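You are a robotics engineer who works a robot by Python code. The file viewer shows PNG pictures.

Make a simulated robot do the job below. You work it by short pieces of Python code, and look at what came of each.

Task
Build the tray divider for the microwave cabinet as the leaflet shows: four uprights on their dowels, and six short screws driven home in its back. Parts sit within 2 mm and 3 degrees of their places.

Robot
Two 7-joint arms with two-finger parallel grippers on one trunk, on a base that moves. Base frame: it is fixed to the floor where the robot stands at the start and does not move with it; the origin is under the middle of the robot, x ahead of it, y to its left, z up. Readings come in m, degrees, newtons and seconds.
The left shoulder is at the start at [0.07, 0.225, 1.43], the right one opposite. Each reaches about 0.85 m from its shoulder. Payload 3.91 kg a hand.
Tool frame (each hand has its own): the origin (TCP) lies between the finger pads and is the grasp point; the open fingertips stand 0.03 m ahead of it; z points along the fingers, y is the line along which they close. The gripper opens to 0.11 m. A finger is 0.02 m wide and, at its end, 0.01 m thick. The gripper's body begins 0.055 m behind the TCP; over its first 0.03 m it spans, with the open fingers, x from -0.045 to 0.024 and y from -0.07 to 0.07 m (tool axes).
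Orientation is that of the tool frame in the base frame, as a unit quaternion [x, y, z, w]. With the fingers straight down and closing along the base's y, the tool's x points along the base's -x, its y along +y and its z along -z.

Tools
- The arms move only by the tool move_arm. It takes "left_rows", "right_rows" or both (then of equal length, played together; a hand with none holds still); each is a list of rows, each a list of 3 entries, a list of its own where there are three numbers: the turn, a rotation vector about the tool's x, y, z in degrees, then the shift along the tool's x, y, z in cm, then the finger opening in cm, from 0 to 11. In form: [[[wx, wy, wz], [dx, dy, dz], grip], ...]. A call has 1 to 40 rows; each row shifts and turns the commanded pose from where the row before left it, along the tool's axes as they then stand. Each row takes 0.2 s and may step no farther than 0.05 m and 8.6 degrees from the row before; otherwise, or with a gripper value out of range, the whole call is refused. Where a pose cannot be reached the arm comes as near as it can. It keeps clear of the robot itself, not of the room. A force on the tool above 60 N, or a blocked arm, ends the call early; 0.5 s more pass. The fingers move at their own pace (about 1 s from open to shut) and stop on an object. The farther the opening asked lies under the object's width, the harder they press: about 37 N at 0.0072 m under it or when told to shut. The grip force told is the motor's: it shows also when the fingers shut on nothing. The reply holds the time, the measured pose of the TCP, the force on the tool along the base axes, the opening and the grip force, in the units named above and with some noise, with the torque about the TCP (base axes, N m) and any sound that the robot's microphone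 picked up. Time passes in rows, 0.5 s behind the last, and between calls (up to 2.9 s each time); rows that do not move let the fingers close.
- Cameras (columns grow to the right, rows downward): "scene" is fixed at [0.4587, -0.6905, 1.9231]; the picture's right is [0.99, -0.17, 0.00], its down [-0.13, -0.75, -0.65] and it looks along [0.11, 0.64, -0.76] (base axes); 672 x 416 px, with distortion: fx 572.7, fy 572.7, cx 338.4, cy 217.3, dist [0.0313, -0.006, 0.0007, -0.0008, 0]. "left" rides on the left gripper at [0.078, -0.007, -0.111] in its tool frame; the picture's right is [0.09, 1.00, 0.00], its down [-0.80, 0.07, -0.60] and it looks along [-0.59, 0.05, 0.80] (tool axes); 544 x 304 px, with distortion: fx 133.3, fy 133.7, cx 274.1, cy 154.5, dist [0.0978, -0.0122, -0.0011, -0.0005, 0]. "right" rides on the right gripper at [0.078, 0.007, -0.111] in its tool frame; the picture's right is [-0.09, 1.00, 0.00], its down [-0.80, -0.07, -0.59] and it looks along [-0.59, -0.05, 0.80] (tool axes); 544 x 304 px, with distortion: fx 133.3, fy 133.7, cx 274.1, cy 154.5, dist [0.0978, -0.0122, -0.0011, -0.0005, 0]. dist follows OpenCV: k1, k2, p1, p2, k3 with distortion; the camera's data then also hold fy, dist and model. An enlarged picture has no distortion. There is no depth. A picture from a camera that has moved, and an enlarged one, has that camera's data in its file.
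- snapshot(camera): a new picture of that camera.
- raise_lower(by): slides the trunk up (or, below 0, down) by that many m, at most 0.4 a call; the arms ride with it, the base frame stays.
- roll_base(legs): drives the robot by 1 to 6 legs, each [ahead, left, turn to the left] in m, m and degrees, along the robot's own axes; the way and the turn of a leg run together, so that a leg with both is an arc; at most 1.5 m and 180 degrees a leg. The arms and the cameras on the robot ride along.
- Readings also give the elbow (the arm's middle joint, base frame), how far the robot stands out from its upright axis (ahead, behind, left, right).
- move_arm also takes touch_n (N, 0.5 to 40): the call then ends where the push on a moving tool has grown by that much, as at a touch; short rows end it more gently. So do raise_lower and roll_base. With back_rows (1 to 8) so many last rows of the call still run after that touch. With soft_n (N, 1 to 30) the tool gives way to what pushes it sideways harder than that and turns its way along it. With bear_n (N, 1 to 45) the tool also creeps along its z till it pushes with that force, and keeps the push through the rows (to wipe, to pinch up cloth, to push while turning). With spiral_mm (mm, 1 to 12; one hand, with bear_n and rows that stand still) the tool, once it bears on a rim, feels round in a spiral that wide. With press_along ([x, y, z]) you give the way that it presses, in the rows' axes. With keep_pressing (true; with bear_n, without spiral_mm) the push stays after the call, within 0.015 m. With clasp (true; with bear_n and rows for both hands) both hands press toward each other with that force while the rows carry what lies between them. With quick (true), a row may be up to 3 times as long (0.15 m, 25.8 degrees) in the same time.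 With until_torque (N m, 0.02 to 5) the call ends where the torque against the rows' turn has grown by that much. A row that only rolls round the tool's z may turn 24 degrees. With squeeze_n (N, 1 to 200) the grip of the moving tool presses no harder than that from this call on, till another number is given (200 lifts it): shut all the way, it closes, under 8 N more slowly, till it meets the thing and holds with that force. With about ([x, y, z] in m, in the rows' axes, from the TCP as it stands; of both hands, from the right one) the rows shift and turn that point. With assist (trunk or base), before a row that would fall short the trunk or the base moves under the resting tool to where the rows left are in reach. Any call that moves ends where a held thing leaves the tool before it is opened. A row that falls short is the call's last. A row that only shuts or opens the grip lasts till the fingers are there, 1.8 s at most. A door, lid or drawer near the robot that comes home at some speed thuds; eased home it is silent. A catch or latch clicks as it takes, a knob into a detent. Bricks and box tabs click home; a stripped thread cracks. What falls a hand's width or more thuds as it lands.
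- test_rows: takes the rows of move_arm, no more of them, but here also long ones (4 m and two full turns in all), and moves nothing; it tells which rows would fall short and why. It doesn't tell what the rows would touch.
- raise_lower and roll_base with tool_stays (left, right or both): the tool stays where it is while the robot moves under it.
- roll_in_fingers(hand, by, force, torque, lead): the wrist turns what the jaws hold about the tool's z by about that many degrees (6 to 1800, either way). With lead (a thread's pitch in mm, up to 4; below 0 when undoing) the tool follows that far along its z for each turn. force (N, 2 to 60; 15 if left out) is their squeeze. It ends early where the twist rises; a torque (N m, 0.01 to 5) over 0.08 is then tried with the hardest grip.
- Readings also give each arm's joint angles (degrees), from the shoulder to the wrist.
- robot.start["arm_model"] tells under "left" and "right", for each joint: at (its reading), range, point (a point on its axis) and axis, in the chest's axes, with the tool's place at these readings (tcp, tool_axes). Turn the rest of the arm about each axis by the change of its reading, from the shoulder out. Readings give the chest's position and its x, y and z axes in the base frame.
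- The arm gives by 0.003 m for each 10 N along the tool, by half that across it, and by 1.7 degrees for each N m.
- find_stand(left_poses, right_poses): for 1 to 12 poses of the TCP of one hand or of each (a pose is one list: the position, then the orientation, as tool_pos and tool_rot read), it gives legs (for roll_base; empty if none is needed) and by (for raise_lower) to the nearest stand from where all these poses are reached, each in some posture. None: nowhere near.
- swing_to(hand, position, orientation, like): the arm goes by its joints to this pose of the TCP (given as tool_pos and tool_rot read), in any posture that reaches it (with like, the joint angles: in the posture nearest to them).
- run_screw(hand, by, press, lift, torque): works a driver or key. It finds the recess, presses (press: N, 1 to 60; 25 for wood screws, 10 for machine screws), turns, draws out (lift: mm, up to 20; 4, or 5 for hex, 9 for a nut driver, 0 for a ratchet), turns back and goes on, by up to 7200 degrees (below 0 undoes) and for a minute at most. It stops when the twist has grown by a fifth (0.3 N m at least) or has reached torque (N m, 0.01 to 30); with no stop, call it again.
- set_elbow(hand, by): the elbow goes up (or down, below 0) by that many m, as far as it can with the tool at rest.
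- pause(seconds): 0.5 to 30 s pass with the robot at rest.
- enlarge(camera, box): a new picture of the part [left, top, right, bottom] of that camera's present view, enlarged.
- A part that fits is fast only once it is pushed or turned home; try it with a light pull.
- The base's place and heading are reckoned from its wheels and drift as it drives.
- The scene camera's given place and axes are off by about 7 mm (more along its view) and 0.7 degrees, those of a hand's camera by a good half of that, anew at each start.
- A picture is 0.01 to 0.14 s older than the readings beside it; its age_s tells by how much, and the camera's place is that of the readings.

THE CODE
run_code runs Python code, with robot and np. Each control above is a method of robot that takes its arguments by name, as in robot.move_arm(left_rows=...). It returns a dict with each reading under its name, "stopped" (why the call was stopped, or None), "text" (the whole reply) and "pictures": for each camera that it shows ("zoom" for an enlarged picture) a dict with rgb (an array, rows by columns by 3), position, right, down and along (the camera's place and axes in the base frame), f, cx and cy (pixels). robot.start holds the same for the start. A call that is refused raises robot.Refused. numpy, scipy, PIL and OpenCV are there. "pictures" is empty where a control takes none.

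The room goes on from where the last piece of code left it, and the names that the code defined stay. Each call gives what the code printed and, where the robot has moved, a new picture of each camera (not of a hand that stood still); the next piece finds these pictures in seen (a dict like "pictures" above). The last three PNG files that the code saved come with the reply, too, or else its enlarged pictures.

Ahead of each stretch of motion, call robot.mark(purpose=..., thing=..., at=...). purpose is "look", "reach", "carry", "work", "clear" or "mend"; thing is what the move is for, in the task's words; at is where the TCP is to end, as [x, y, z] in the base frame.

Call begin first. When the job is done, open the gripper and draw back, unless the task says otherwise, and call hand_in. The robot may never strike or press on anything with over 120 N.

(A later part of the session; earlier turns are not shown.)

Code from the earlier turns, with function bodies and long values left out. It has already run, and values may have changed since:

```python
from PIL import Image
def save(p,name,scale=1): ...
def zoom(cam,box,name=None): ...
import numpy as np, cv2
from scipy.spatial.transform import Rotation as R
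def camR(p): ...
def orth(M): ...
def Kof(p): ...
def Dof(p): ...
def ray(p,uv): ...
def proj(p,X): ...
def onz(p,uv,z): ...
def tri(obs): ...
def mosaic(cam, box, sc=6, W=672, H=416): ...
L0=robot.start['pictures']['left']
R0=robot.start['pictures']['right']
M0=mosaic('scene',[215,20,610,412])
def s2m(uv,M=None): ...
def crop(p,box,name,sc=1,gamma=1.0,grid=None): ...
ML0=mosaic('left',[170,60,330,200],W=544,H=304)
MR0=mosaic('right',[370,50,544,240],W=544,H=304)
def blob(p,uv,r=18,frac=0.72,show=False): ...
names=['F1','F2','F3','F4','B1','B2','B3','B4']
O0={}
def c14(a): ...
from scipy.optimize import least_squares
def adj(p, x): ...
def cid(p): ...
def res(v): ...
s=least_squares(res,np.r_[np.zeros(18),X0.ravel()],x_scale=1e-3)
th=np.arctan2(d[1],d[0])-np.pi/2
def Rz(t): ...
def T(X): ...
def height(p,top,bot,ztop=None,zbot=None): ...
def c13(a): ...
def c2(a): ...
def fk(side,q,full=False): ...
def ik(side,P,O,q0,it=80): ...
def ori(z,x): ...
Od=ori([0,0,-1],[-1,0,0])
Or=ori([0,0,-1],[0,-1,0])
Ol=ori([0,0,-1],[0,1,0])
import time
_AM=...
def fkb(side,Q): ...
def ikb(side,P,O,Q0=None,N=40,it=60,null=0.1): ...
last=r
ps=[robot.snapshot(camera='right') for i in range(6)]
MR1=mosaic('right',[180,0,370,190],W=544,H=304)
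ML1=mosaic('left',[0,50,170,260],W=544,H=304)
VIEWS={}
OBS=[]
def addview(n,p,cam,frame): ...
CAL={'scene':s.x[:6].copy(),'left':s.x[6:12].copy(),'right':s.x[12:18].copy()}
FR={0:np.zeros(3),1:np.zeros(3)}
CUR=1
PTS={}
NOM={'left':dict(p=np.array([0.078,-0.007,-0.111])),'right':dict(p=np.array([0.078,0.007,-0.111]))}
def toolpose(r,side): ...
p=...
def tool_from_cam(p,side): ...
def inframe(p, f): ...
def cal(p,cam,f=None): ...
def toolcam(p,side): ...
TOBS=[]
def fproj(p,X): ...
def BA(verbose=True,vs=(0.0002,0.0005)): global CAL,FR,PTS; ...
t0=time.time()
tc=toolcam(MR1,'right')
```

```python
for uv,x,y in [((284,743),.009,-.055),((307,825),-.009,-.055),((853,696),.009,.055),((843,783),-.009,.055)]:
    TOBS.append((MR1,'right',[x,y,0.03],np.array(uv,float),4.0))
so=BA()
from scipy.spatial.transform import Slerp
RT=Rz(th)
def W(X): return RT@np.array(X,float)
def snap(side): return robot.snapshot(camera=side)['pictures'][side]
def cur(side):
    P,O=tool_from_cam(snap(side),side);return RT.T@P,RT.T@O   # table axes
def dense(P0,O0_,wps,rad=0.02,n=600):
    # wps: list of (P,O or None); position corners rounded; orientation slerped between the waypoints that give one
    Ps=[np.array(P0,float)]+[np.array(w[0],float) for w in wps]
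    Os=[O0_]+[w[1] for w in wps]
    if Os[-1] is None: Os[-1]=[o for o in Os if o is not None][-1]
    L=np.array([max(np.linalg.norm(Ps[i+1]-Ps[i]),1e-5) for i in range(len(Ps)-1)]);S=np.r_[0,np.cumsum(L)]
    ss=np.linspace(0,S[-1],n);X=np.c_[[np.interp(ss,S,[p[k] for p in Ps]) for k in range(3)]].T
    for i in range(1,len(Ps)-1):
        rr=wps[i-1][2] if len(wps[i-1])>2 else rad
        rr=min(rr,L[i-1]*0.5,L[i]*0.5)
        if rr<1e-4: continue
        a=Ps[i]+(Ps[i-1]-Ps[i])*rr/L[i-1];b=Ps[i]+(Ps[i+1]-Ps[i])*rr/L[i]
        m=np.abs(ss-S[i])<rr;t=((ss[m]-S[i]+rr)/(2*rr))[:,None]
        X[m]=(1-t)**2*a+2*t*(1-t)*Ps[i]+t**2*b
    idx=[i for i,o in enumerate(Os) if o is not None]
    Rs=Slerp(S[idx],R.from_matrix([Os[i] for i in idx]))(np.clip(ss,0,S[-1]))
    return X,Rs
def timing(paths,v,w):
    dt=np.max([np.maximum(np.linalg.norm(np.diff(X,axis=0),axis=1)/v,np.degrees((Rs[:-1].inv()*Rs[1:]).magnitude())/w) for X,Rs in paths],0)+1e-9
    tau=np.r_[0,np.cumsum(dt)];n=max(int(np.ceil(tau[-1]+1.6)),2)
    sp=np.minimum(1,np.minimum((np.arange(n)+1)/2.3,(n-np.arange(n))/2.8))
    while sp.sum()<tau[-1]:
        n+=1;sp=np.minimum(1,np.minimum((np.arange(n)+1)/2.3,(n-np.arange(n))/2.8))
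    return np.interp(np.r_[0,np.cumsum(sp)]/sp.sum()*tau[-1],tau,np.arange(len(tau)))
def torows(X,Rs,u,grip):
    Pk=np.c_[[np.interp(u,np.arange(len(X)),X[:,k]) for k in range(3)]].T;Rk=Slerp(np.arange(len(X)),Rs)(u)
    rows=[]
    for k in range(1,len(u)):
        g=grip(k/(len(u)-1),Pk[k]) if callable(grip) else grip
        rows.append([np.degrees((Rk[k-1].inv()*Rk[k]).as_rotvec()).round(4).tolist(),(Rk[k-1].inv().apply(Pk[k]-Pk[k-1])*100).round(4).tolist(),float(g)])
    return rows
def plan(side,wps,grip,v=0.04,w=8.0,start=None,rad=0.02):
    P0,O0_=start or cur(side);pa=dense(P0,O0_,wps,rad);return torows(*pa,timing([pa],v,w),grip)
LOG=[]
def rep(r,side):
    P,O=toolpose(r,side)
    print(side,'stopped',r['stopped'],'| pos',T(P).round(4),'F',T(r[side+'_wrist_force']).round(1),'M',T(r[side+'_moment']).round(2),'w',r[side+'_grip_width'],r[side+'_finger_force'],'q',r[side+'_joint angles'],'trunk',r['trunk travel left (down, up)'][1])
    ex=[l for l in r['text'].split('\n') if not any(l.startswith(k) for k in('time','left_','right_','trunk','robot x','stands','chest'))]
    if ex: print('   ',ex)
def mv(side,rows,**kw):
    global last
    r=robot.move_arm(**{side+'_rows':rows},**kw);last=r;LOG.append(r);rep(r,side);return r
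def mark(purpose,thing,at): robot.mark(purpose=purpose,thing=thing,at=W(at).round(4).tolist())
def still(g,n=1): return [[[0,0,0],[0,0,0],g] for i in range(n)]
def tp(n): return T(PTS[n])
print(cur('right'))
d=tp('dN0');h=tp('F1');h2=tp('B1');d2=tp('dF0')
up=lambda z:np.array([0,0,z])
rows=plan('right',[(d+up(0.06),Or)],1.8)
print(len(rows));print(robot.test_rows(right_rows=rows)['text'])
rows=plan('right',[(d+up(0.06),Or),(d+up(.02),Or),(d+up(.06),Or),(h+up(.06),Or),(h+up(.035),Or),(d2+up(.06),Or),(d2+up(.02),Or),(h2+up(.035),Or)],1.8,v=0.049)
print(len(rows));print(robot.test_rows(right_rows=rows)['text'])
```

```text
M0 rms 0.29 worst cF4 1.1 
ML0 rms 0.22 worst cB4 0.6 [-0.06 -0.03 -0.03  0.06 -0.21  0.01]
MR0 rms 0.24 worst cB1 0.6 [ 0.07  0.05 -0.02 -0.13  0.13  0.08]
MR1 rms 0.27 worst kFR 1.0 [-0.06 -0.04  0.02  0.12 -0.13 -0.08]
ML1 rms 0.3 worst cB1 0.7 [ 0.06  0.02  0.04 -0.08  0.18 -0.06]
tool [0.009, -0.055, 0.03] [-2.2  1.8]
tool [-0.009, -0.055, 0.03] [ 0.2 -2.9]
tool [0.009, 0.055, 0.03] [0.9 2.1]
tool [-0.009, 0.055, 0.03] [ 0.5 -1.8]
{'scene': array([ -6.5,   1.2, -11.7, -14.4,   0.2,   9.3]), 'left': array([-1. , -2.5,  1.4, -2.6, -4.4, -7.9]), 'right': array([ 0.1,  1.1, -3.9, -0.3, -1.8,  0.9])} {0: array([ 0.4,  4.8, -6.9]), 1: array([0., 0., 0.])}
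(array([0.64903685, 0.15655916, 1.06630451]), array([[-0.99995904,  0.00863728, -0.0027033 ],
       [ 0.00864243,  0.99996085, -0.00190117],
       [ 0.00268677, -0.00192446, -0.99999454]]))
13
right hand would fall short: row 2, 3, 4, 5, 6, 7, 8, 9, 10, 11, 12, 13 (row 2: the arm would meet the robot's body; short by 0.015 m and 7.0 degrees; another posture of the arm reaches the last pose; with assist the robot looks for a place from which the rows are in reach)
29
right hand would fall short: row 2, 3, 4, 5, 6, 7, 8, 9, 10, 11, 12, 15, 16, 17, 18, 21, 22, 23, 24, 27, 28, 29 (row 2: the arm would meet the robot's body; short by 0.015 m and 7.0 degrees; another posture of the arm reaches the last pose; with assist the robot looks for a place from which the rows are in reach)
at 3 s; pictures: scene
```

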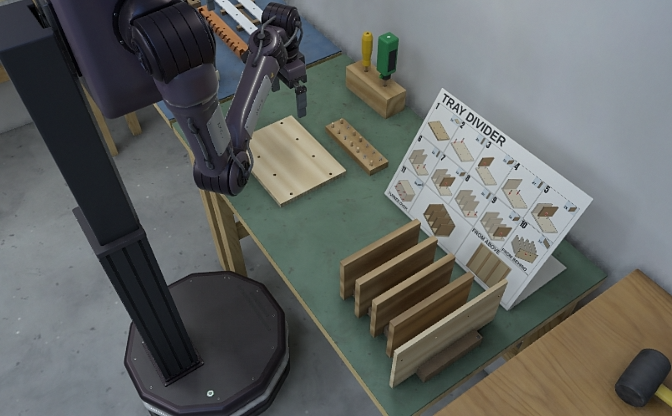

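```python
def tst(side,wps,**k):
    rows=plan(side,wps,1.8,**k)
    t=robot.test_rows(**{side+'_rows':rows})['text'];print(len(rows),t);return rows
P0,O0c=cur('right')
tst('right',[(d+up(0.06),Od)])
tst('right',[(P0+(d+up(0.06)-P0)*0.5,Od),(d+up(0.06),Or)])
tst('right',[(d+up(0.06),Od),(d+up(0.059),Or)])
tst('right',[(d+up(0.06),Ol)])
tst('right',[(P0+up(-0.1),Od),(P0+up(-0.11),Or)])
ch=T(last['chest position']);print(ch)
for P,O in [(d+up(.06),Or),(d+up(.02),Or),(h2+up(.035),Or),(d2+up(.02),Or)]:
    print(ikb('right',P-ch,O,Q0=last['right_joint angles']))
```

```text
7 right hand would fall short: row 5, 6, 7 (row 5: the arm would meet the robot's body; short by 0.025 m and 0.0 degrees; another posture of the arm reaches the last pose; with assist the robot looks for a place from which the rows are in reach)
16 right hand would fall short: row 5, 6, 7, 8, 9, 10, 11, 12, 13, 14, 15 (row 5: the arm would meet the robot's body; short by 0.004 m and 3.0 degrees; another posture of the arm reaches the last pose; with assist the robot looks for a place from which the rows are in reach)
18 right hand would fall short: row 5, 6, 8, 9, 10, 11, 12, 13, 14, 15, 16, 17 (row 5: the arm would meet the robot's body; short by 0.04 m and 0.0 degrees; another posture of the arm reaches the last pose; with assist the robot looks for a place from which the rows are in reach)
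13 right hand would fall short: row 9, 10, 11, 12, 13 (row 9: the arm would meet the robot's body; short by 0.012 m and 5.0 degrees; another posture of the arm reaches the last pose; with assist the robot looks for a place from which the rows are in reach)
16 right hand would fall short: row 8, 10, 11, 12, 13, 14, 15 (row 8: the arm would meet the robot's body; short by 0.0 m and 4.0 degrees; another posture of the arm reaches the last pose; with assist the robot looks for a place from which the rows are in reach)
[0.27827293 0.17149215 1.4297    ]
(array([ 30.20990376,  -8.18728296, -23.70816181,  53.9388221 ,
       -45.38178663, -82.82203934, -20.36323843]), np.float64(2.273694947988021e-16), np.float64(14.812717041324985), array([ 0.23133557, -0.17682787, -0.24596916]))
(array([ 34.8209441 ,  -6.57011975, -32.01495857,  43.26976243,
       -44.77212641, -71.56199857, -16.5688452 ]), np.float64(2.083747588484323e-16), np.float64(16.429880248387548), array([ 0.25004271, -0.1826853 , -0.23351074]))
(array([ 24.42332619, -12.32392981, -43.85740543,  53.55342635,
       -39.69970503, -76.70556529,  -6.5052907 ]), np.float64(1.276149150878801e-16), np.float64(10.676070187205037), array([ 0.1997903 , -0.14992757, -0.25779595]))
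(array([ 41.04983412,  -9.88874505, -30.32118658,  31.64682289,
       -36.40401807, -68.30605144, -26.2884663 ]), np.float64(3.31220161069362e-16), np.float64(13.111254949414487), array([ 0.27253366, -0.16612612, -0.20966059]))
at 3 s; pictures: scene
```

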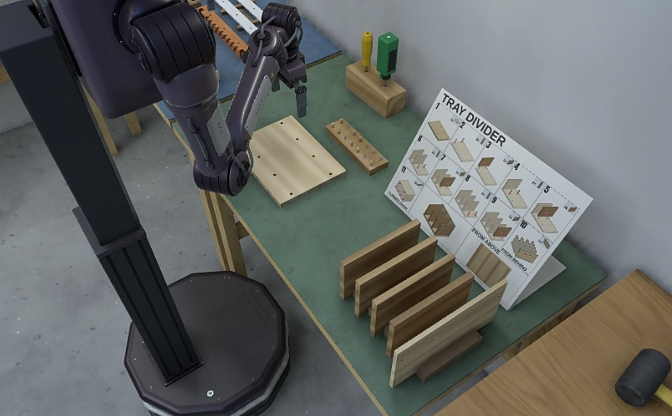

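```python
def pose(P,O): return [W(P).round(4).tolist(),R.from_matrix(RT@O).as_quat().round(5).tolist()]
def fs(**k):
    try:
        r=robot.find_stand(**{a:[pose(*x)[0]+pose(*x)[1] for x in b] for a,b in k.items()});print(r['text'])
    except Exception as e: print('ERR',e)
dw=[(tp('dN0')+up(.02),Or),(tp('dF0')+up(.02),Or),(tp('dF0')+up(.06),Or),(np.array([.793,0,.9]),Or),(tp('B1')+up(.035),Or),(tp('F1')+up(.035),Or),(tp('F4')+up(.035),Or),(tp('B1')+up(.08),Or)]
uw=[(np.array([.632,.282,1.03]),Od),(np.array([.632,.282,.98]),Od),(np.array([.6,-.44,.97]),Od),(np.array([.6,-.28,1.03]),Od)]
for x in dw+uw:
    print(x[0].round(3),end=' ');fs(right_poses=[x])
print('all');fs(right_poses=dw+uw)
print('split');fs(left_poses=dw,right_poses=uw)
```

```text
[0.794 0.178 0.9  ] legs: []
by: -0.2
[0.825 0.177 0.899] legs: [[0.0, 0.0, 15.0]]
by: -0.1
[0.825 0.177 0.939] legs: [[0.0, 0.0, 15.0]]
by: -0.1
[0.793 0.    0.9  ] legs: []
by: -0.1
[0.691 0.281 0.895] legs: []
by: -0.2
[0.571 0.282 0.895] legs: []
by: -0.1
[0.569 0.038 0.895] legs: []
by: 0.0
[0.691 0.281 0.94 ] legs: []
by: -0.1
[0.632 0.282 1.03 ] legs: [[0.0, 0.0, 15.0]]
by: 0.0
[0.632 0.282 0.98 ] legs: [[0.0, 0.0, 15.0]]
by: 0.0
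[ 0.6  -0.44  0.97] legs: []
by: 0.0
[ 0.6  -0.28  1.03] legs: []
by: 0.0
all
legs: [[0.0, 0.0, 30.0]]
by: 0.0
split
legs: None
by: None
at 3 s; pictures: scene
```

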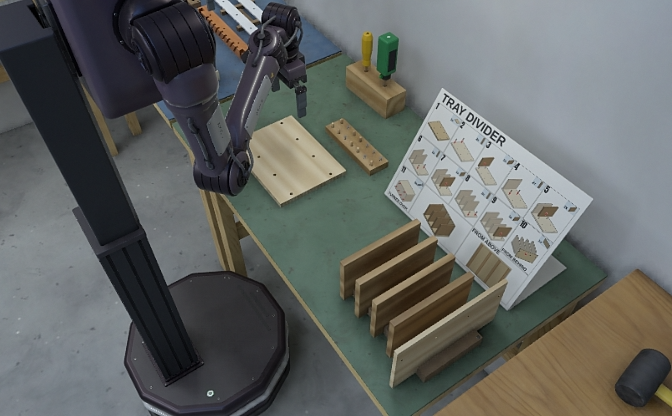

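```python
_AM['right']['rg'][1,0]=-2;_AM['left']['rg'][1,0]=-2
def chk(side,lst,st,hd,Q0=None):
    Rm=Rz(np.radians(hd))
    for P,O in lst:
        q,e,m,el=ikb(side,Rm.T@(np.array(P)-st),Rm.T@O,Q0=Q0)
        print(np.round(P,2),q.round(0),round(e,4),round(m),(Rm@el+st).round(2))
ex=[(np.array([.6,-.5,1.04]),Od),(np.array([.63,.04,1.03]),Od),(np.array([.98,.194,1.05]),Od),(np.array([.98,.194,1.12]),Od)]
for hd in (25,35):
    print(hd);chk('right',dw+uw+ex,ch,hd,Q0=[[3,10,-37,100,5,-100,33],[10,40,-40,90,-40,-60,30]])
```

```text
25
[0.79 0.18 0.9 ] [ 44.  34. -67.  70. -69. -31.  47.] 0.0 15 [ 0.67 -0.07  1.25]
[0.82 0.18 0.9 ] [ 19.  11.  -5.  65. -61. -77.  -4.] 0.0 13 [ 0.56 -0.01  1.16]
[0.82 0.18 0.94] [ 61.  37. -87.  71. -68. -17.  56.] 0.0 16 [ 0.7  -0.06  1.31]
[0.79 0.   0.9 ] [ 31.  60. -61.  84. -61. -22.  35.] 0.0 23 [ 0.62 -0.2   1.29]
[0.69 0.28 0.89] [ 22.  12. -37.  72. -75. -67.  42.] 0.0 9 [0.57 0.   1.16]
[0.57 0.28 0.89] [ -7.   7. -36.  96. -23. -86.  -5.] 0.0 9 [ 0.43 -0.04  1.13]
[0.57 0.04 0.89] [-30.  44. -15. 116. -55. -57.  25.] 0.0 28 [ 0.44 -0.23  1.23]
[0.69 0.28 0.94] [  1.  -0. -24.  92.   1. -93. -43.] 0.0 2 [0.45 0.01 1.13]
[0.63 0.28 1.03] [   4.   10.  -43.  110.   31. -109.   39.] 0.0 6 [ 0.48 -0.02  1.13]
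[0.63 0.28 0.98] [   1.    7.  -42.  103.   33. -101.   34.] 0.0 9 [ 0.46 -0.02  1.13]
[ 0.6  -0.44  0.97] [ -1.  17.  97.  79. -11. -95. -60.] 0.0 19 [ 0.47 -0.1   1.15]
[ 0.6  -0.28  1.03] [ -20.   -1.   62.  114.   51. -112.  -84.] 0.0 1 [ 0.36 -0.06  1.14]
[ 0.6  -0.5   1.04] [  -5.   29.   94.   72.   13. -102.  -81.] 0.0 13 [ 0.48 -0.16  1.18]
[0.63 0.04 1.03] [ -32.   19.   -9.  134.   51. -104.   -7.] 0.0 10 [ 0.35 -0.15  1.18]
[0.98 0.19 1.05] [ 55.  11.   1.  31. -62. -85.  77.] 0.0 13 [0.69 0.05 1.28]
[0.98 0.19 1.12] [  46.    4.   -3.   58.   19. -105.    5.] 0.0 6 [0.65 0.07 1.24]
35
[0.79 0.18 0.9 ] [ 40.  49. -68.  81. -65. -27.  55.] 0.0 19 [ 0.7  -0.07  1.27]
[0.82 0.18 0.9 ] [ 40.  47. -65.  74. -66. -26.  49.] 0.0 18 [ 0.7  -0.06  1.27]
[0.82 0.18 0.94] [ 55.  52. -83.  82. -66. -18.  60.] 0.0 18 [ 0.73 -0.07  1.32]
[0.79 0.   0.9 ] [  7.  71. -43.  91. -55. -19.  38.] 0.0 29 [ 0.65 -0.19  1.32]
[0.69 0.28 0.89] [ 38.  33. -69.  83. -71. -39.  70.] 0.0 13 [ 0.68 -0.    1.23]
[0.57 0.28 0.89] [-11.  11. -25. 100. -46. -84.  18.] 0.0 13 [ 0.46 -0.04  1.13]
[0.57 0.04 0.89] [-40.  59. -18. 120. -39. -49.  34.] 0.0 24 [ 0.54 -0.24  1.29]
[0.69 0.28 0.94] [ 60.  37. -95.  93. -68. -24.  87.] 0.0 16 [0.74 0.01 1.3 ]
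[0.63 0.28 1.03] [  -4.   15.  -35.  118.   32. -109.   41.] 0.0 6 [ 0.5  -0.03  1.14]
[0.63 0.28 0.98] [  -6.   12.  -35.  111.   37. -101.   34.] 0.0 14 [ 0.48 -0.03  1.13]
[ 0.6  -0.44  0.97] [ -25.   94. -103.   70.   40.   19.  139.] 0.0 33 [ 0.63 -0.23  1.43]
[ 0.6  -0.28  1.03] [-66.  19.  71. 107. -84. -24.  73.] 0.0418 0 [ 0.33 -0.22  1.31]
[ 0.6  -0.5   1.04] [ -13.   31.  112.   66.   10. -100.  -83.] 0.0 15 [ 0.51 -0.15  1.19]
[0.63 0.04 1.03] [ -42.   13.    0.  138.   61. -101.  -17.] 0.0 6 [ 0.35 -0.14  1.2 ]
[0.98 0.19 1.05] [  34.   10.    9.   65.   16. -101.    6.] 0.0 12 [0.64 0.08 1.2 ]
[0.98 0.19 1.12] [  37.   10.   15.   72.   -3. -110.   21.] 0.0 5 [0.65 0.09 1.2 ]
at 3 s; pictures: none, as the robot has not moved
```

```python
mark('reach','dowel',tp('dN0')+up(0.06))
r=robot.roll_base(legs=[[0,0,25]]);last=r;rep(r,'right');print(r['robot x, y, heading'])
FR[2]=np.zeros(3);CUR=2
ch=T(r['chest position']);HD=r['robot x, y, heading'][2]-np.degrees(th)
tst('right',[(tp('dN0')+up(0.06),Or)])
Rm=Rz(np.radians(HD))
print(ikb('right',Rm.T@(tp('dN0')+up(.06)-ch),Rm.T@Or,Q0=[[44,40,-70,70,-69,-31,47]]))
```

```text
right stopped None | pos [0.6206 0.3114 1.0666] F [-0.4  0.1 -0.3] M [-0.01  0.03 -0.03] w 0.1101 0.0 q [3.3, -0.1, -37.2, 111.0, 4.7, -113.8, 32.8] trunk 0.015
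[0.1743, 0.2666, 49.2]
10 right hand would fall short: row 2, 3, 4, 5, 6, 7, 8, 9, 10 (row 2: the arm would meet the robot's body; short by 0.017 m and 4.0 degrees; another posture of the arm reaches the last pose; with assist the robot looks for a place from which the rows are in reach)
(array([ 64.23602945,  36.79518459, -94.53562329,  77.91036626,
       -65.89843205, -15.71704   ,  62.57916874]), np.float64(3.300381731925739e-16), np.float64(18.1015679539114), array([ 0.29269263, -0.39161365, -0.11090986]))
at 4 s; pictures: scene, right, left
```

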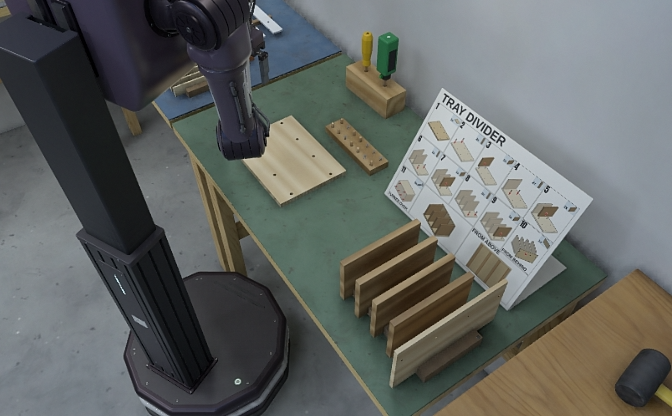

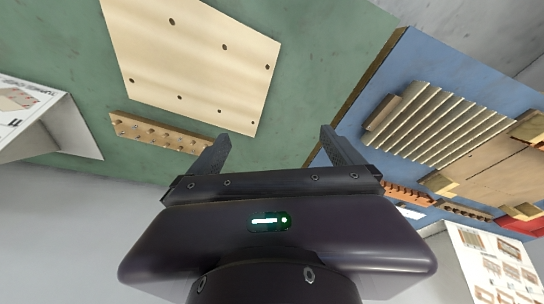

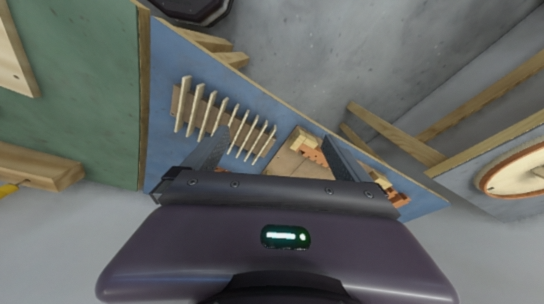

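```python
MR2=mosaic('right',[95,0,290,165],W=544,H=304);addview('MR2',MR2,'right',2)
pc=cal(MR2,'right')
for n in names:
    uv=proj(pc,PTS[n])
    try:
        b,rr=blob(MR2,uv,26,0.8);print(n,uv.round(1),b.round(1),round(rr,1));OBS.append(('MR2',n,b,1.0))
    except Exception as e: print(n,uv,'no')
so=BA()
def swingpath(side,q0,q1):
    Q=np.linspace(q0,q1,9);p,o,pts,_=fkb(side,Q);Rm=Rz(np.radians(HD))
    for i in range(len(Q)): print((Rm@p[i]+ch).round(3),(Rm@o[i][:,2]).round(2),(Rm@pts[i,3]+ch).round(2))
tgt=tp('dN0')+up(.085)
q1=ikb('right',Rm.T@(tgt-ch),Rm.T@Or,Q0=[[50,40,-80,70,-69,-25,55]],null=0.0)[0];print(q1)
swingpath('right',np.array(last['right_joint angles']),q1)
```

```text
F1 [1005.1  358.2] [999.5 357.3] 13.7
F2 [753.9 256.4] [746.7 252.6] 14.9
F3 [470.6 141.4] [460.9 134.5] 16.3
F4 [148.62480588  10.67823432] no
B1 [915.1 687.2] [908.4 687.2] 9.6
B2 [711.6 622.1] [703.4 620.6] 10.5
B3 [487.7 550.3] [477.4 547.1] 11.2
B4 [240.1 470.9] [226.9 465.5] 12.2
M0 rms 0.32 worst cF4 1.1 
ML0 rms 0.27 worst cB4 0.8 [-0.07 -0.04 -0.05  0.08 -0.24  0.01]
MR0 rms 0.35 worst cB1 0.9 [ 0.08  0.05  0.   -0.14 -0.03  0.01]
MR1 rms 0.29 worst cF4 1.0 [-0.08  0.04 -0.13  0.06 -0.19 -0.07]
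ML1 rms 0.31 worst cB1 0.8 [ 0.07  0.03  0.05 -0.1   0.21 -0.06]
MR2 rms 0.47 worst B4 0.9 [-0.   -0.09  0.13  0.07  0.23  0.06]
tool [0.009, -0.055, 0.03] [-2.3  1.6]
tool [-0.009, -0.055, 0.03] [ 0.  -2.9]
tool [0.009, 0.055, 0.03] [1.1 2.2]
tool [-0.009, 0.055, 0.03] [ 0.6 -1.7]
{'scene': array([ -9.3,   3.5, -12.6, -14. ,   2.3,  13.2]), 'left': array([-0.9, -2.5,  0.9, -2.3, -3.9, -8.5]), 'right': array([-0.2,  1.2, -3.9,  0.1, -0.2,  0.8])} {0: array([ -0.7,   5.2, -12.3]), 1: array([-1.5,  0.4, -5.4]), 2: array([0., 0., 0.])}
[ 55.33552059  38.57860758 -76.19602911  80.15587297 -76.11484888
 -24.37907005  59.28045808]
[0.62  0.31  1.069] [ 0.  0. -1.] [0.46 0.01 1.13]
[0.659 0.339 1.063] [ 0.24  0.06 -0.97] [0.49 0.01 1.14]
[0.688 0.366 1.056] [ 0.39  0.16 -0.91] [ 0.53 -0.    1.15]
[0.708 0.382 1.042] [ 0.45  0.25 -0.86] [ 0.57 -0.01  1.16]
[0.724 0.382 1.02 ] [ 0.43  0.31 -0.85] [ 0.6  -0.02  1.18]
[0.74  0.359 0.995] [ 0.36  0.32 -0.88] [ 0.63 -0.04  1.21]
[0.759 0.315 0.972] [ 0.26  0.26 -0.93] [ 0.65 -0.05  1.23]
[0.778 0.251 0.96 ] [ 0.14  0.14 -0.98] [ 0.67 -0.07  1.26]
[0.794 0.175 0.965] [-0.  0. -1.] [ 0.69 -0.08  1.29]
at 4 s; pictures: 151_zoom.png, 152_zoom.png, 153_zoom.png
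```

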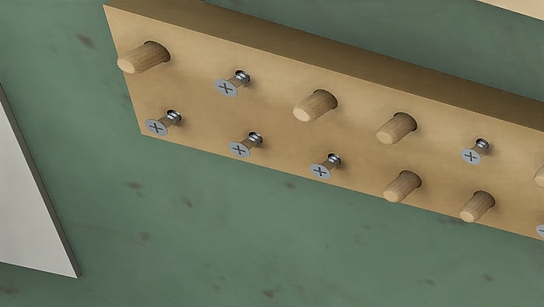

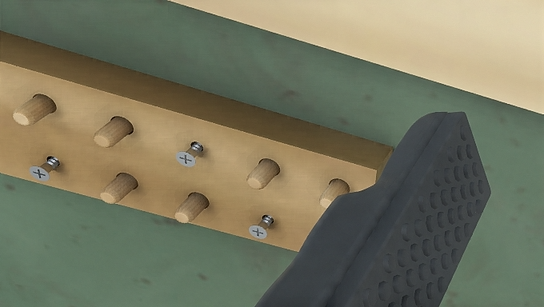

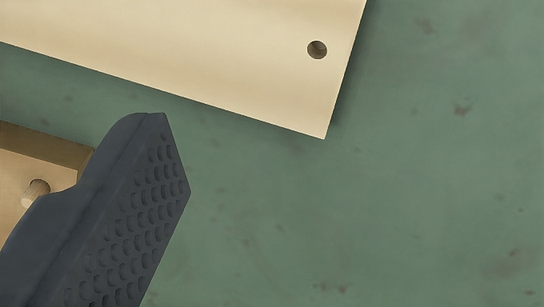

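```python
mark('reach','dowel',tgt)
pp=pose(tgt,Or)
r=robot.swing_to(hand='right',position=pp[0],orientation=pp[1],like=[55,42,-79,80,-72,-22,58]);last=r;rep(r,'right')
print(tgt,cur('right'))
MR3=mosaic('right',[180,0,370,190],W=544,H=304);addview('MR3',MR3,'right',2)
def overlay(p,pts,name,sc=1):
    im=np.ascontiguousarray(p['rgb']).copy()
    if sc!=1: im=cv2.resize(im,None,fx=sc,fy=sc,interpolation=cv2.INTER_CUBIC)
    for n,X in pts.items():
        u,v=(proj(p,X)+.5)*sc-.5
        if 0<=u<im.shape[1] and 0<=v<im.shape[0]:
            cv2.drawMarker(im,(int(round(u)),int(round(v))),(255,0,0),cv2.MARKER_CROSS,7,1);cv2.putText(im,str(n),(int(u)+10,int(v)-10),0,0.4,(0,0,255),1)
    Image.fromarray(im).save(name)
overlay(cal(MR3,'right'),PTS,'a.png')
```

```text
right stopped None | pos [0.7939 0.1757 0.9645] F [ 0.2  0.9 -0.2] M [-0.01 -0.   -0.03] w 0.1101 0.2 q [59.2, 39.6, -82.1, 82.0, -73.7, -21.4, 61.3] trunk 0.015
[0.7935841  0.17472968 0.96499816] (array([0.79291516, 0.1750139 , 0.96443588]), array([[ 3.12878394e-03, -9.99994978e-01,  5.05141465e-04],
       [-9.99995020e-01, -3.12857400e-03,  4.15862383e-04],
       [-4.14279922e-04, -5.06440093e-04, -9.99999786e-01]]))
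at 8 s; pictures: scene, right, a.png
```

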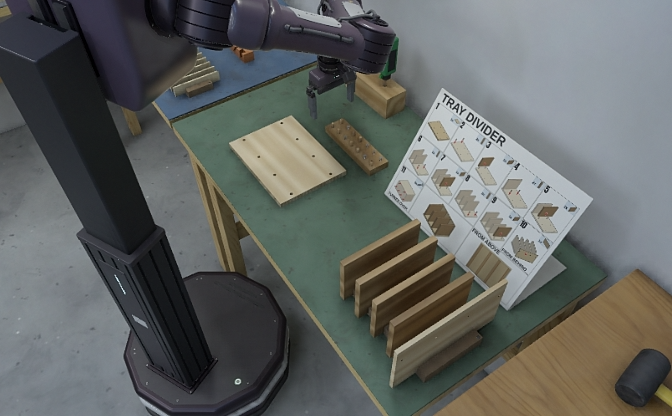

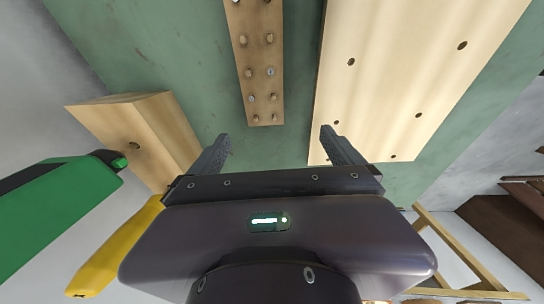

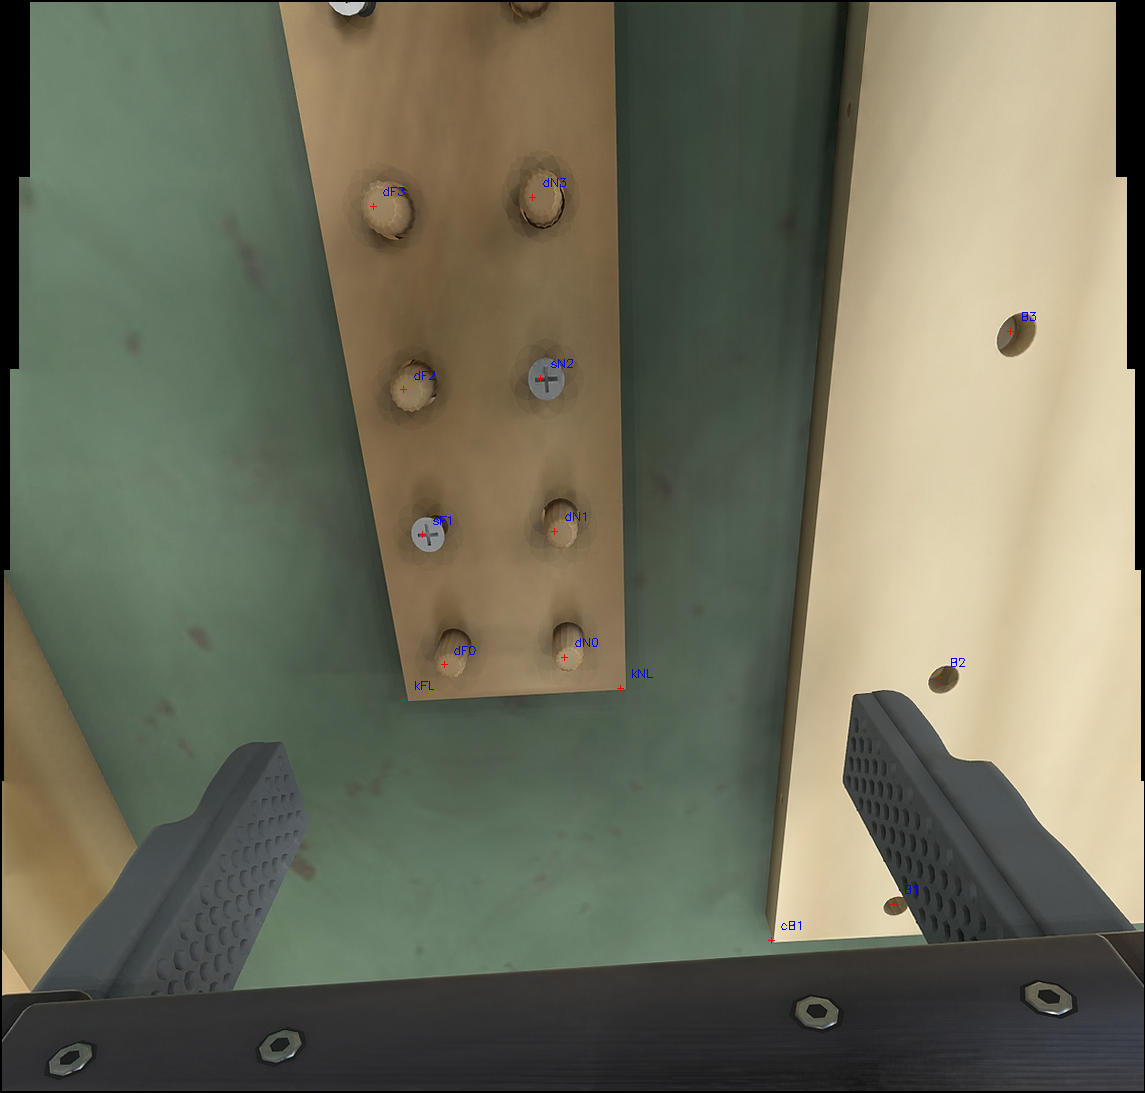

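```python
A=[];B=[]
for i in range(5):
    r=robot.pause(seconds=0.5);P,O=toolpose(r,'right');Pc,Oc=cur('right')
    A.append(np.r_[T(P)*1000,np.degrees(R.from_matrix(RT.T@O@Or.T).as_rotvec())]);B.append(np.r_[Pc*1000,np.degrees(R.from_matrix(Oc@Or.T).as_rotvec())])
print(np.round(A,2));print(np.round(B,2));print(r['right_joint angles'])
```

```text
[[ 7.9396e+02  1.7559e+02  9.6450e+02  6.0000e-02 -1.0000e-01  3.6000e-01]
 [ 7.9391e+02  1.7550e+02  9.6450e+02  6.0000e-02 -1.0000e-01  3.6000e-01]
 [ 7.9396e+02  1.7559e+02  9.6450e+02  6.0000e-02 -1.0000e-01  3.6000e-01]
 [ 7.9396e+02  1.7559e+02  9.6450e+02  6.0000e-02 -1.0000e-01  3.6000e-01]
 [ 7.9396e+02  1.7559e+02  9.6450e+02  6.0000e-02 -1.0000e-01  3.6000e-01]]
[[ 7.9287e+02  1.7493e+02  9.6434e+02  3.0000e-02 -2.0000e-02  1.7000e-01]
 [ 7.9289e+02  1.7492e+02  9.6433e+02  2.0000e-02 -3.0000e-02  1.6000e-01]
 [ 7.9289e+02  1.7492e+02  9.6444e+02  2.0000e-02 -3.0000e-02  1.7000e-01]
 [ 7.9292e+02  1.7501e+02  9.6444e+02  2.0000e-02 -3.0000e-02  1.7000e-01]
 [ 7.9288e+02  1.7492e+02  9.6434e+02  2.0000e-02 -3.0000e-02  1.7000e-01]]
[59.2, 39.6, -82.1, 82.0, -73.7, -21.4, 61.2]
at 10 s; pictures: scene
```

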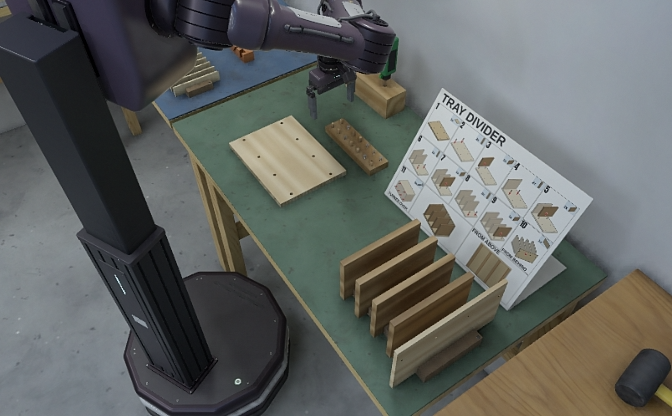

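```python
np.set_printoptions(suppress=True,linewidth=160)
NOM['right']['R']=NOM['right']['R']
for n,uv in [('B3',(1016,335)),('B2',(944,679))]: OBS.append(('MR3',n,blob(MR3,uv,32,0.8)[0],1.0))
for n,uv,sg in [('cB1',(774,941),1),('kNL',(626.5,689),1),('kFL',(408,701),1),('sN2',(546,379),1),('sF1',(428,535),1)]: OBS.append(('MR3',n,np.array(uv,float),sg))
crop(MR3,[340,150,640,720],'a.png',2.5,1.0)
MR3b=mosaic('right',[370,20,480,170],W=544,H=304);addview('MR3b',MR3b,'right',2)
overlay(cal(MR3b,'right'),PTS,'b.png')
Z3=zoom('scene',[290,70,402,140],'c.png')
```

```text
at 10 s; pictures: a.png, b.png, c.png
```

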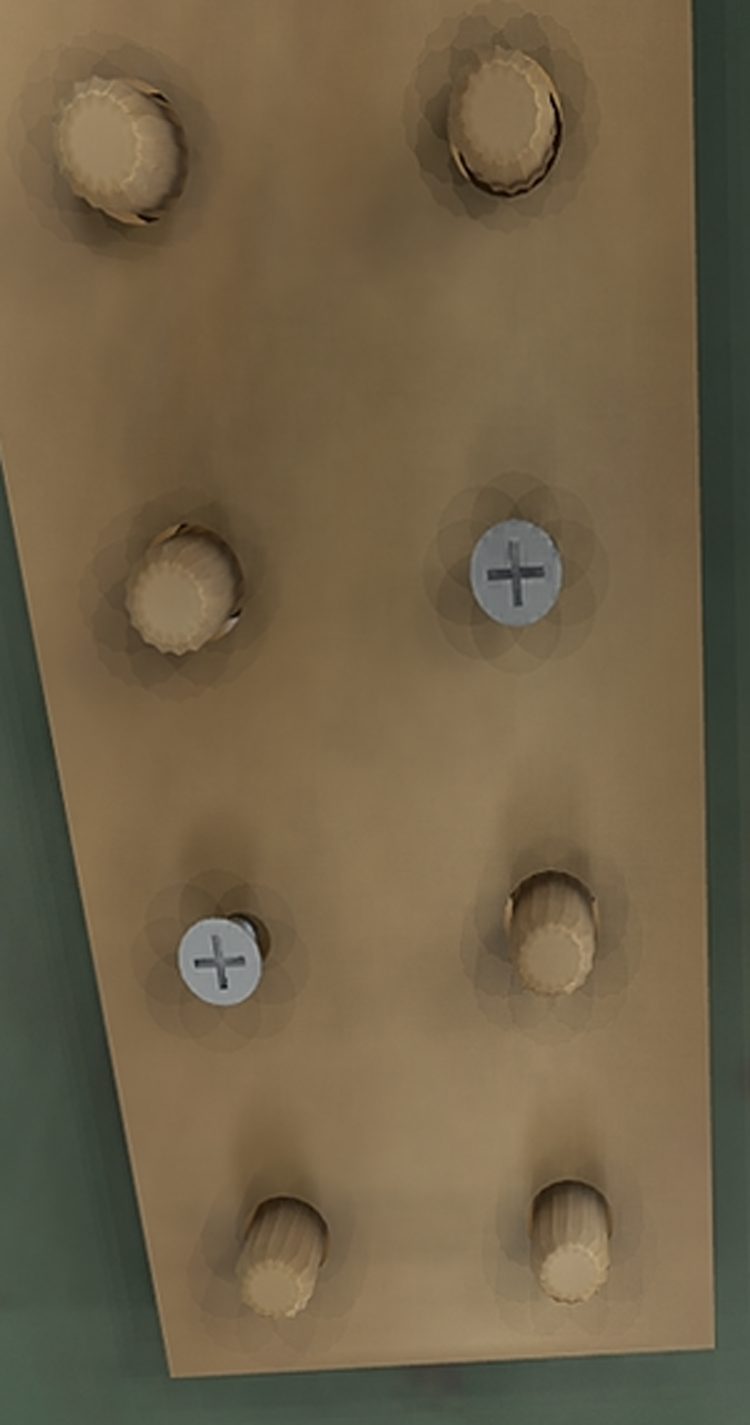

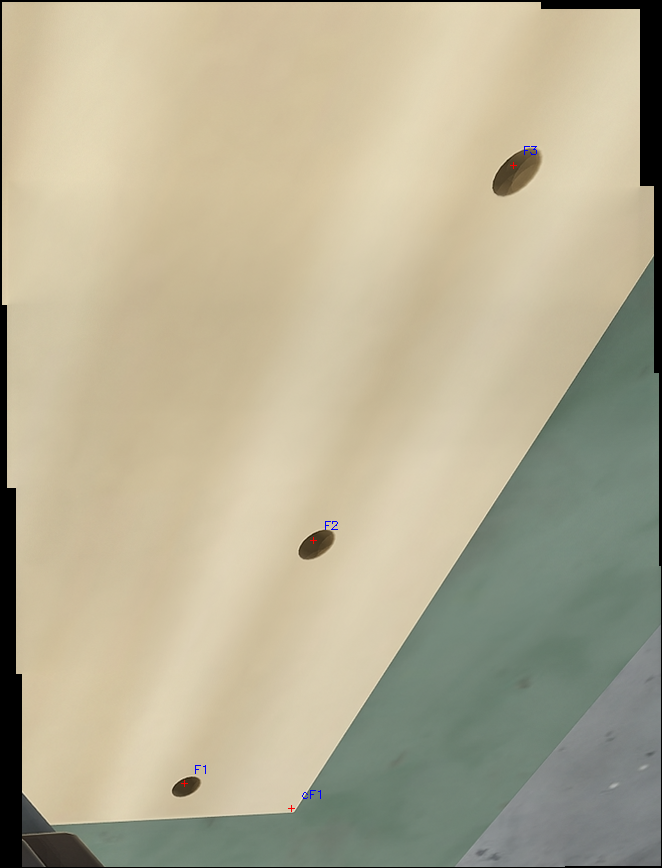

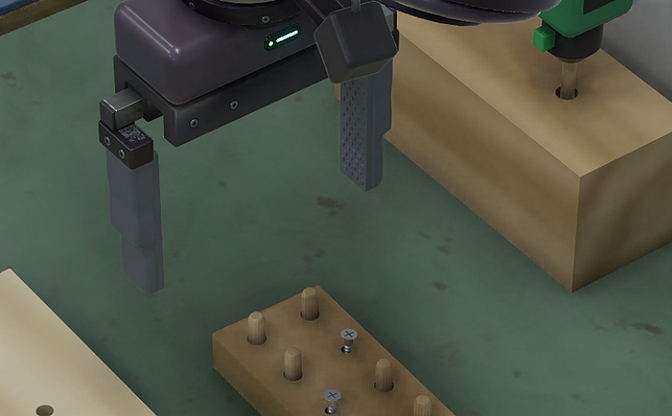

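```python
def cc(a,l,t,sc): return np.array([(a[0]+.5)/sc-.5+l,(a[1]+.5)/sc-.5+t])
for n,a in [('dF3',(98,141)),('dN3',(494,115)),('dF2',(170,600)),('dN1',(552,959)),('dF0',(271,1286)),('dN0',(573,1270))]:
    OBS.append(('MR3',n,cc(a,340,150,2.5),1.0))
for n,uv in [('F3',(517,172)),('F2',(317,544)),('F1',(186,786))]: OBS.append(('MR3b',n,blob(MR3b,uv,34,0.8)[0],1.0))
OBS.append(('MR3b','cF1',np.array([295,812.]),1.0))
so=BA(vs=(0.0003,0.001))
for n,x in PTS.items(): print(n,T(x).round(4))
P,O=cur('right')
pts={f'{i}{j}':W(P+O@np.array([x,y,0.03])) for i,x in enumerate((.01,-.01)) for j,y in enumerate((.055,-.055,0.065))}
overlay(cal(Z3,'scene'),pts,'a.png',2)
```

```text
M0 rms 0.37 worst cF4 1.1 
ML0 rms 0.27 worst cB4 0.7 [-0.1  -0.04 -0.06  0.14 -0.52 -0.03]
MR0 rms 0.33 worst kNL 0.9 [ 0.11  0.06 -0.   -0.33 -0.22  0.03]
MR1 rms 0.37 worst dN3 1.1 [-0.08  0.09 -0.21  0.06 -0.44 -0.07]
ML1 rms 0.37 worst kNL 1.0 [ 0.08  0.02  0.07 -0.21  0.4  -0.16]
MR2 rms 0.37 worst F1 0.6 [ 0.02 -0.19  0.23  0.28  0.59  0.55]
MR3 rms 0.23 worst kNL 0.6 [-0.04  0.13  0.04 -0.38  0.04 -0.23]
MR3b rms 0.42 worst cF1 0.8 [ 0.   -0.12 -0.09  0.42  0.08 -0.26]
tool [0.009, -0.055, 0.03] [-1.8  2. ]
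tool [-0.009, -0.055, 0.03] [ 0.4 -2.6]
tool [0.009, 0.055, 0.03] [0.5 2.7]
tool [-0.009, 0.055, 0.03] [ 0.1 -1.4]
{'scene': array([-10.9,   1.5, -10.2, -14.8,   2.4,  14.3]), 'left': array([-2.2, -2.7,  0.6, -2.4, -4.3, -8.1]), 'right': array([-0.2,  1.2, -4.1,  0.6, -0.4,  0.8])} {0: array([ -0.9,   6.8, -12.6]), 1: array([-2.3,  1.1, -6.2]), 2: array([0., 0., 0.])}
F1 [0.5704 0.2801 0.8614]
F2 [0.5694 0.199  0.8614]
F3 [0.5684 0.118  0.8614]
F4 [0.5675 0.037  0.8614]
B1 [0.6903 0.2786 0.8614]
B2 [0.6894 0.1976 0.8614]
B3 [0.6884 0.1167 0.8614]
B4 [0.6874 0.0356 0.8614]
cF1 [0.5308 0.2938 0.8614]
cF4 [0.5278 0.0243 0.8614]
cB1 [0.7305 0.2913 0.8614]
cB4 [0.7272 0.0219 0.8614]
kNL [0.7781 0.1906 0.8673]
kFL [0.8382 0.1888 0.8674]
kFR [ 0.8331 -0.021   0.8666]
dN0 [0.7924 0.1748 0.8809]
dN1 [0.7919 0.1452 0.8803]
dN3 [0.7908 0.0852 0.8799]
dN4 [0.7897 0.0552 0.8807]
dF0 [0.8229 0.1743 0.8802]
dF2 [0.821  0.1141 0.8809]
dF3 [0.8205 0.0842 0.8807]
sN2 [0.7923 0.115  0.8765]
sN5 [0.7904 0.0251 0.8759]
sF1 [0.823  0.144  0.8764]
sF4 [0.821  0.0543 0.8763]
sF5 [0.8205 0.0242 0.876 ]
sF6 [ 0.8193 -0.0059  0.8763]
at 10 s; pictures: a.png
```

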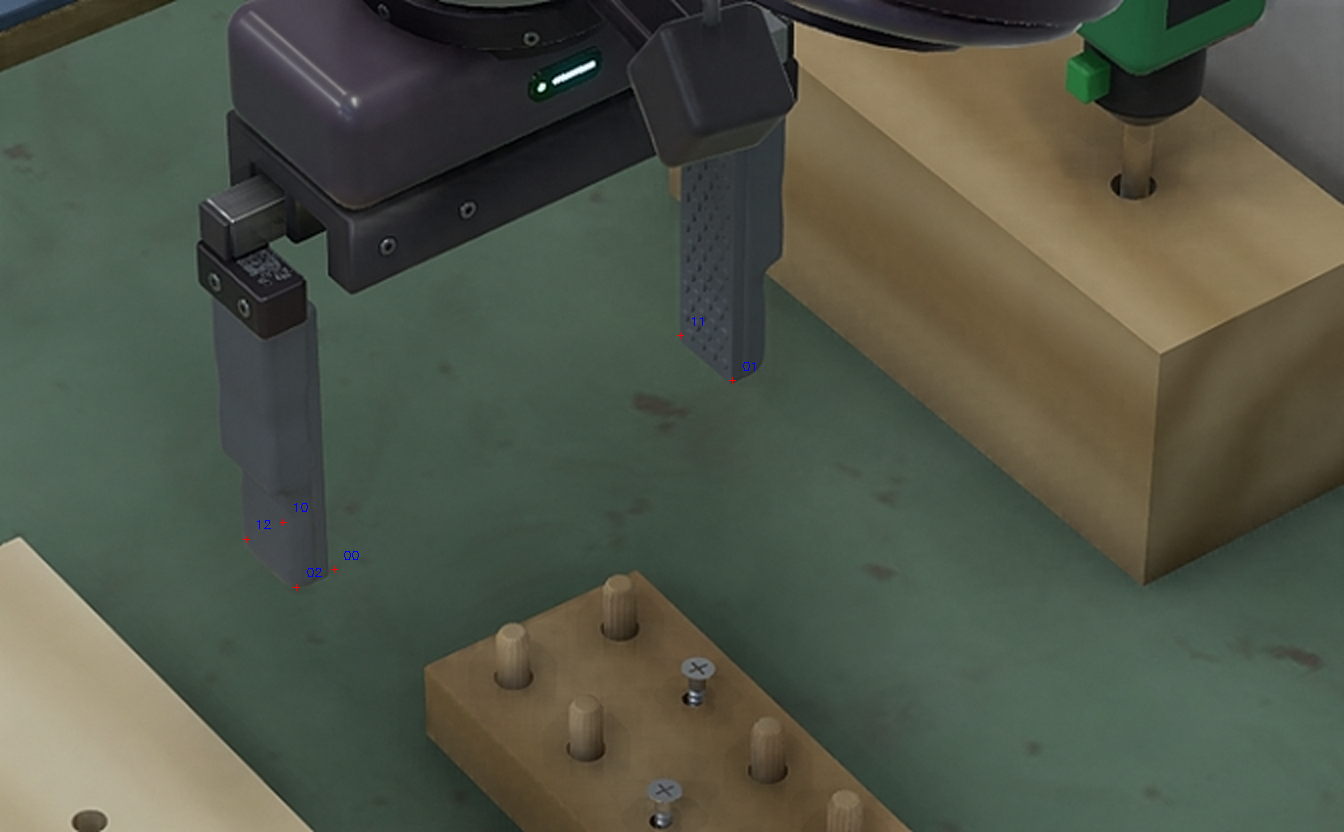

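```python
ZG=0.8998
d=tp('dN0');g=np.array([d[0],d[1],ZG])
mark('reach','dowel',g)
rows=plan('right',[(g+up(0.017),Or)],1.8,v=0.011)
r=mv('right',rows);P,O=cur('right');print(len(rows),P.round(4),g.round(4),np.degrees(R.from_matrix(O@Or.T).as_rotvec()).round(2))
def hz(box=(225,95,316,146),name='a.png',pts=None,sc=2):
    p=zoom('right',list(box));overlay(cal(p,'right'),PTS if pts is None else pts,name,sc);return p
z=hz((225,100,316,151))
```

```text
right stopped None | pos [0.7936 0.1746 0.9163] F [0.4 0.2 0.6] M [-0.01 -0.   -0.01] w 0.0184 0.1 q [56.7, 36.6, -85.9, 75.1, -66.5, -21.0, 57.0] trunk 0.015
    ["right joints allow a turn about the tool's z of: [300.0, -260.0]"]
6 [0.7926 0.1744 0.9168] [0.7924 0.1748 0.8998] [-0.13  0.   -0.11]
at 12 s; pictures: scene, right, a.png
```

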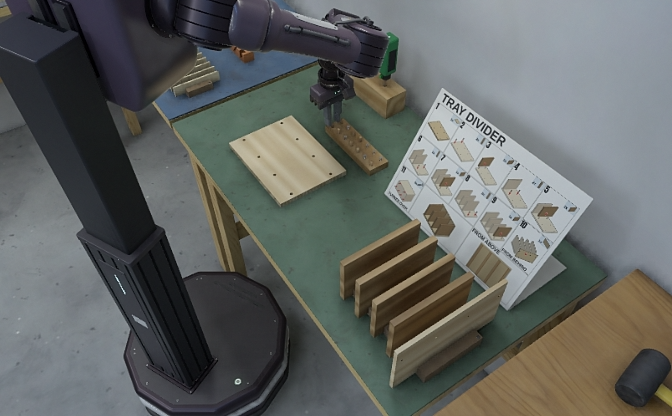

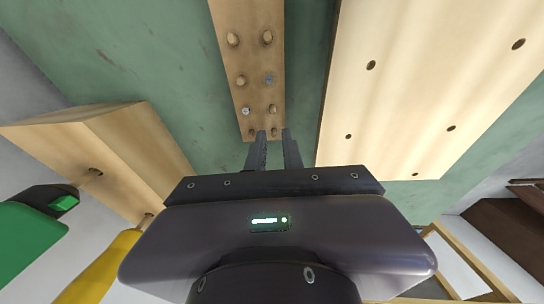

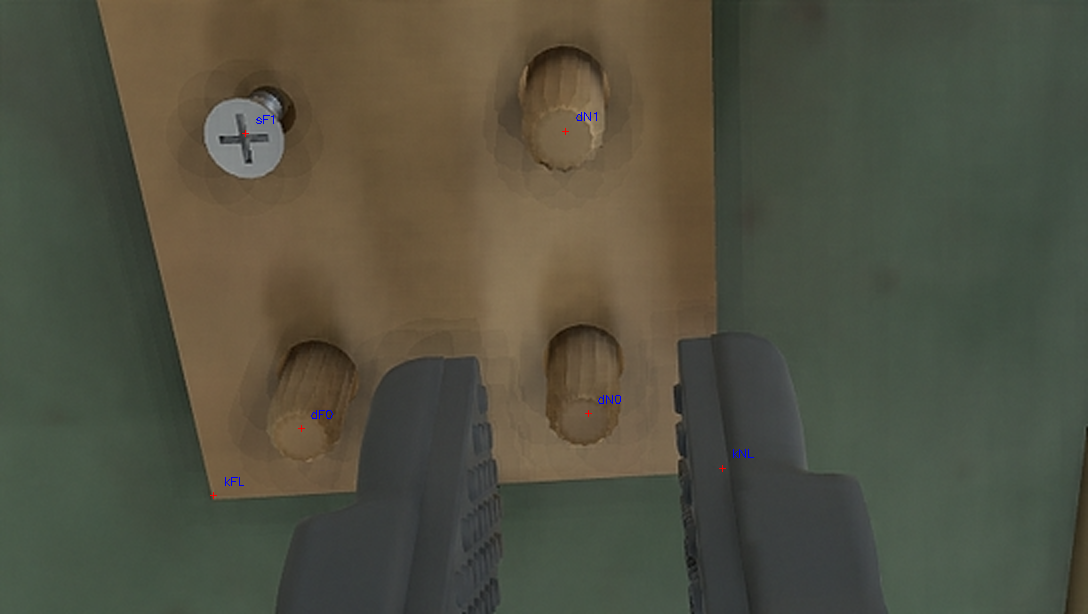

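```python
rows=plan('right',[(g+[0,0.0002,0],Or)],1.8,v=0.008)+still(0)
r=mv('right',rows);Pg,Og=cur('right');print(Pg.round(4))
z=hz((225,100,316,151),'a.png',{})
h=tp('F1');t1=np.array([h[0],h[1],0.925])
mark('carry','dowel',t1-up(0.025))
rows=plan('right',[(Pg+up(0.045),Or,0.016),(t1+up(0.02),Or,0.018),(t1,Or)],0,v=0.035)
print(robot.test_rows(right_rows=rows)['text'])
```

```text
right stopped None | pos [0.7928 0.1758 0.9008] F [-0.7  1.   2.9] M [0.   0.03 0.01] w 0.0063 37.0 q [55.4, 35.2, -86.5, 72.2, -64.2, -21.1, 55.2] trunk 0.015
    ["right joints allow a turn about the tool's z of: [290.0, -260.0]"]
[0.7935 0.1754 0.901 ]
every row is in reach
at 14 s; pictures: scene, right, a.png
```

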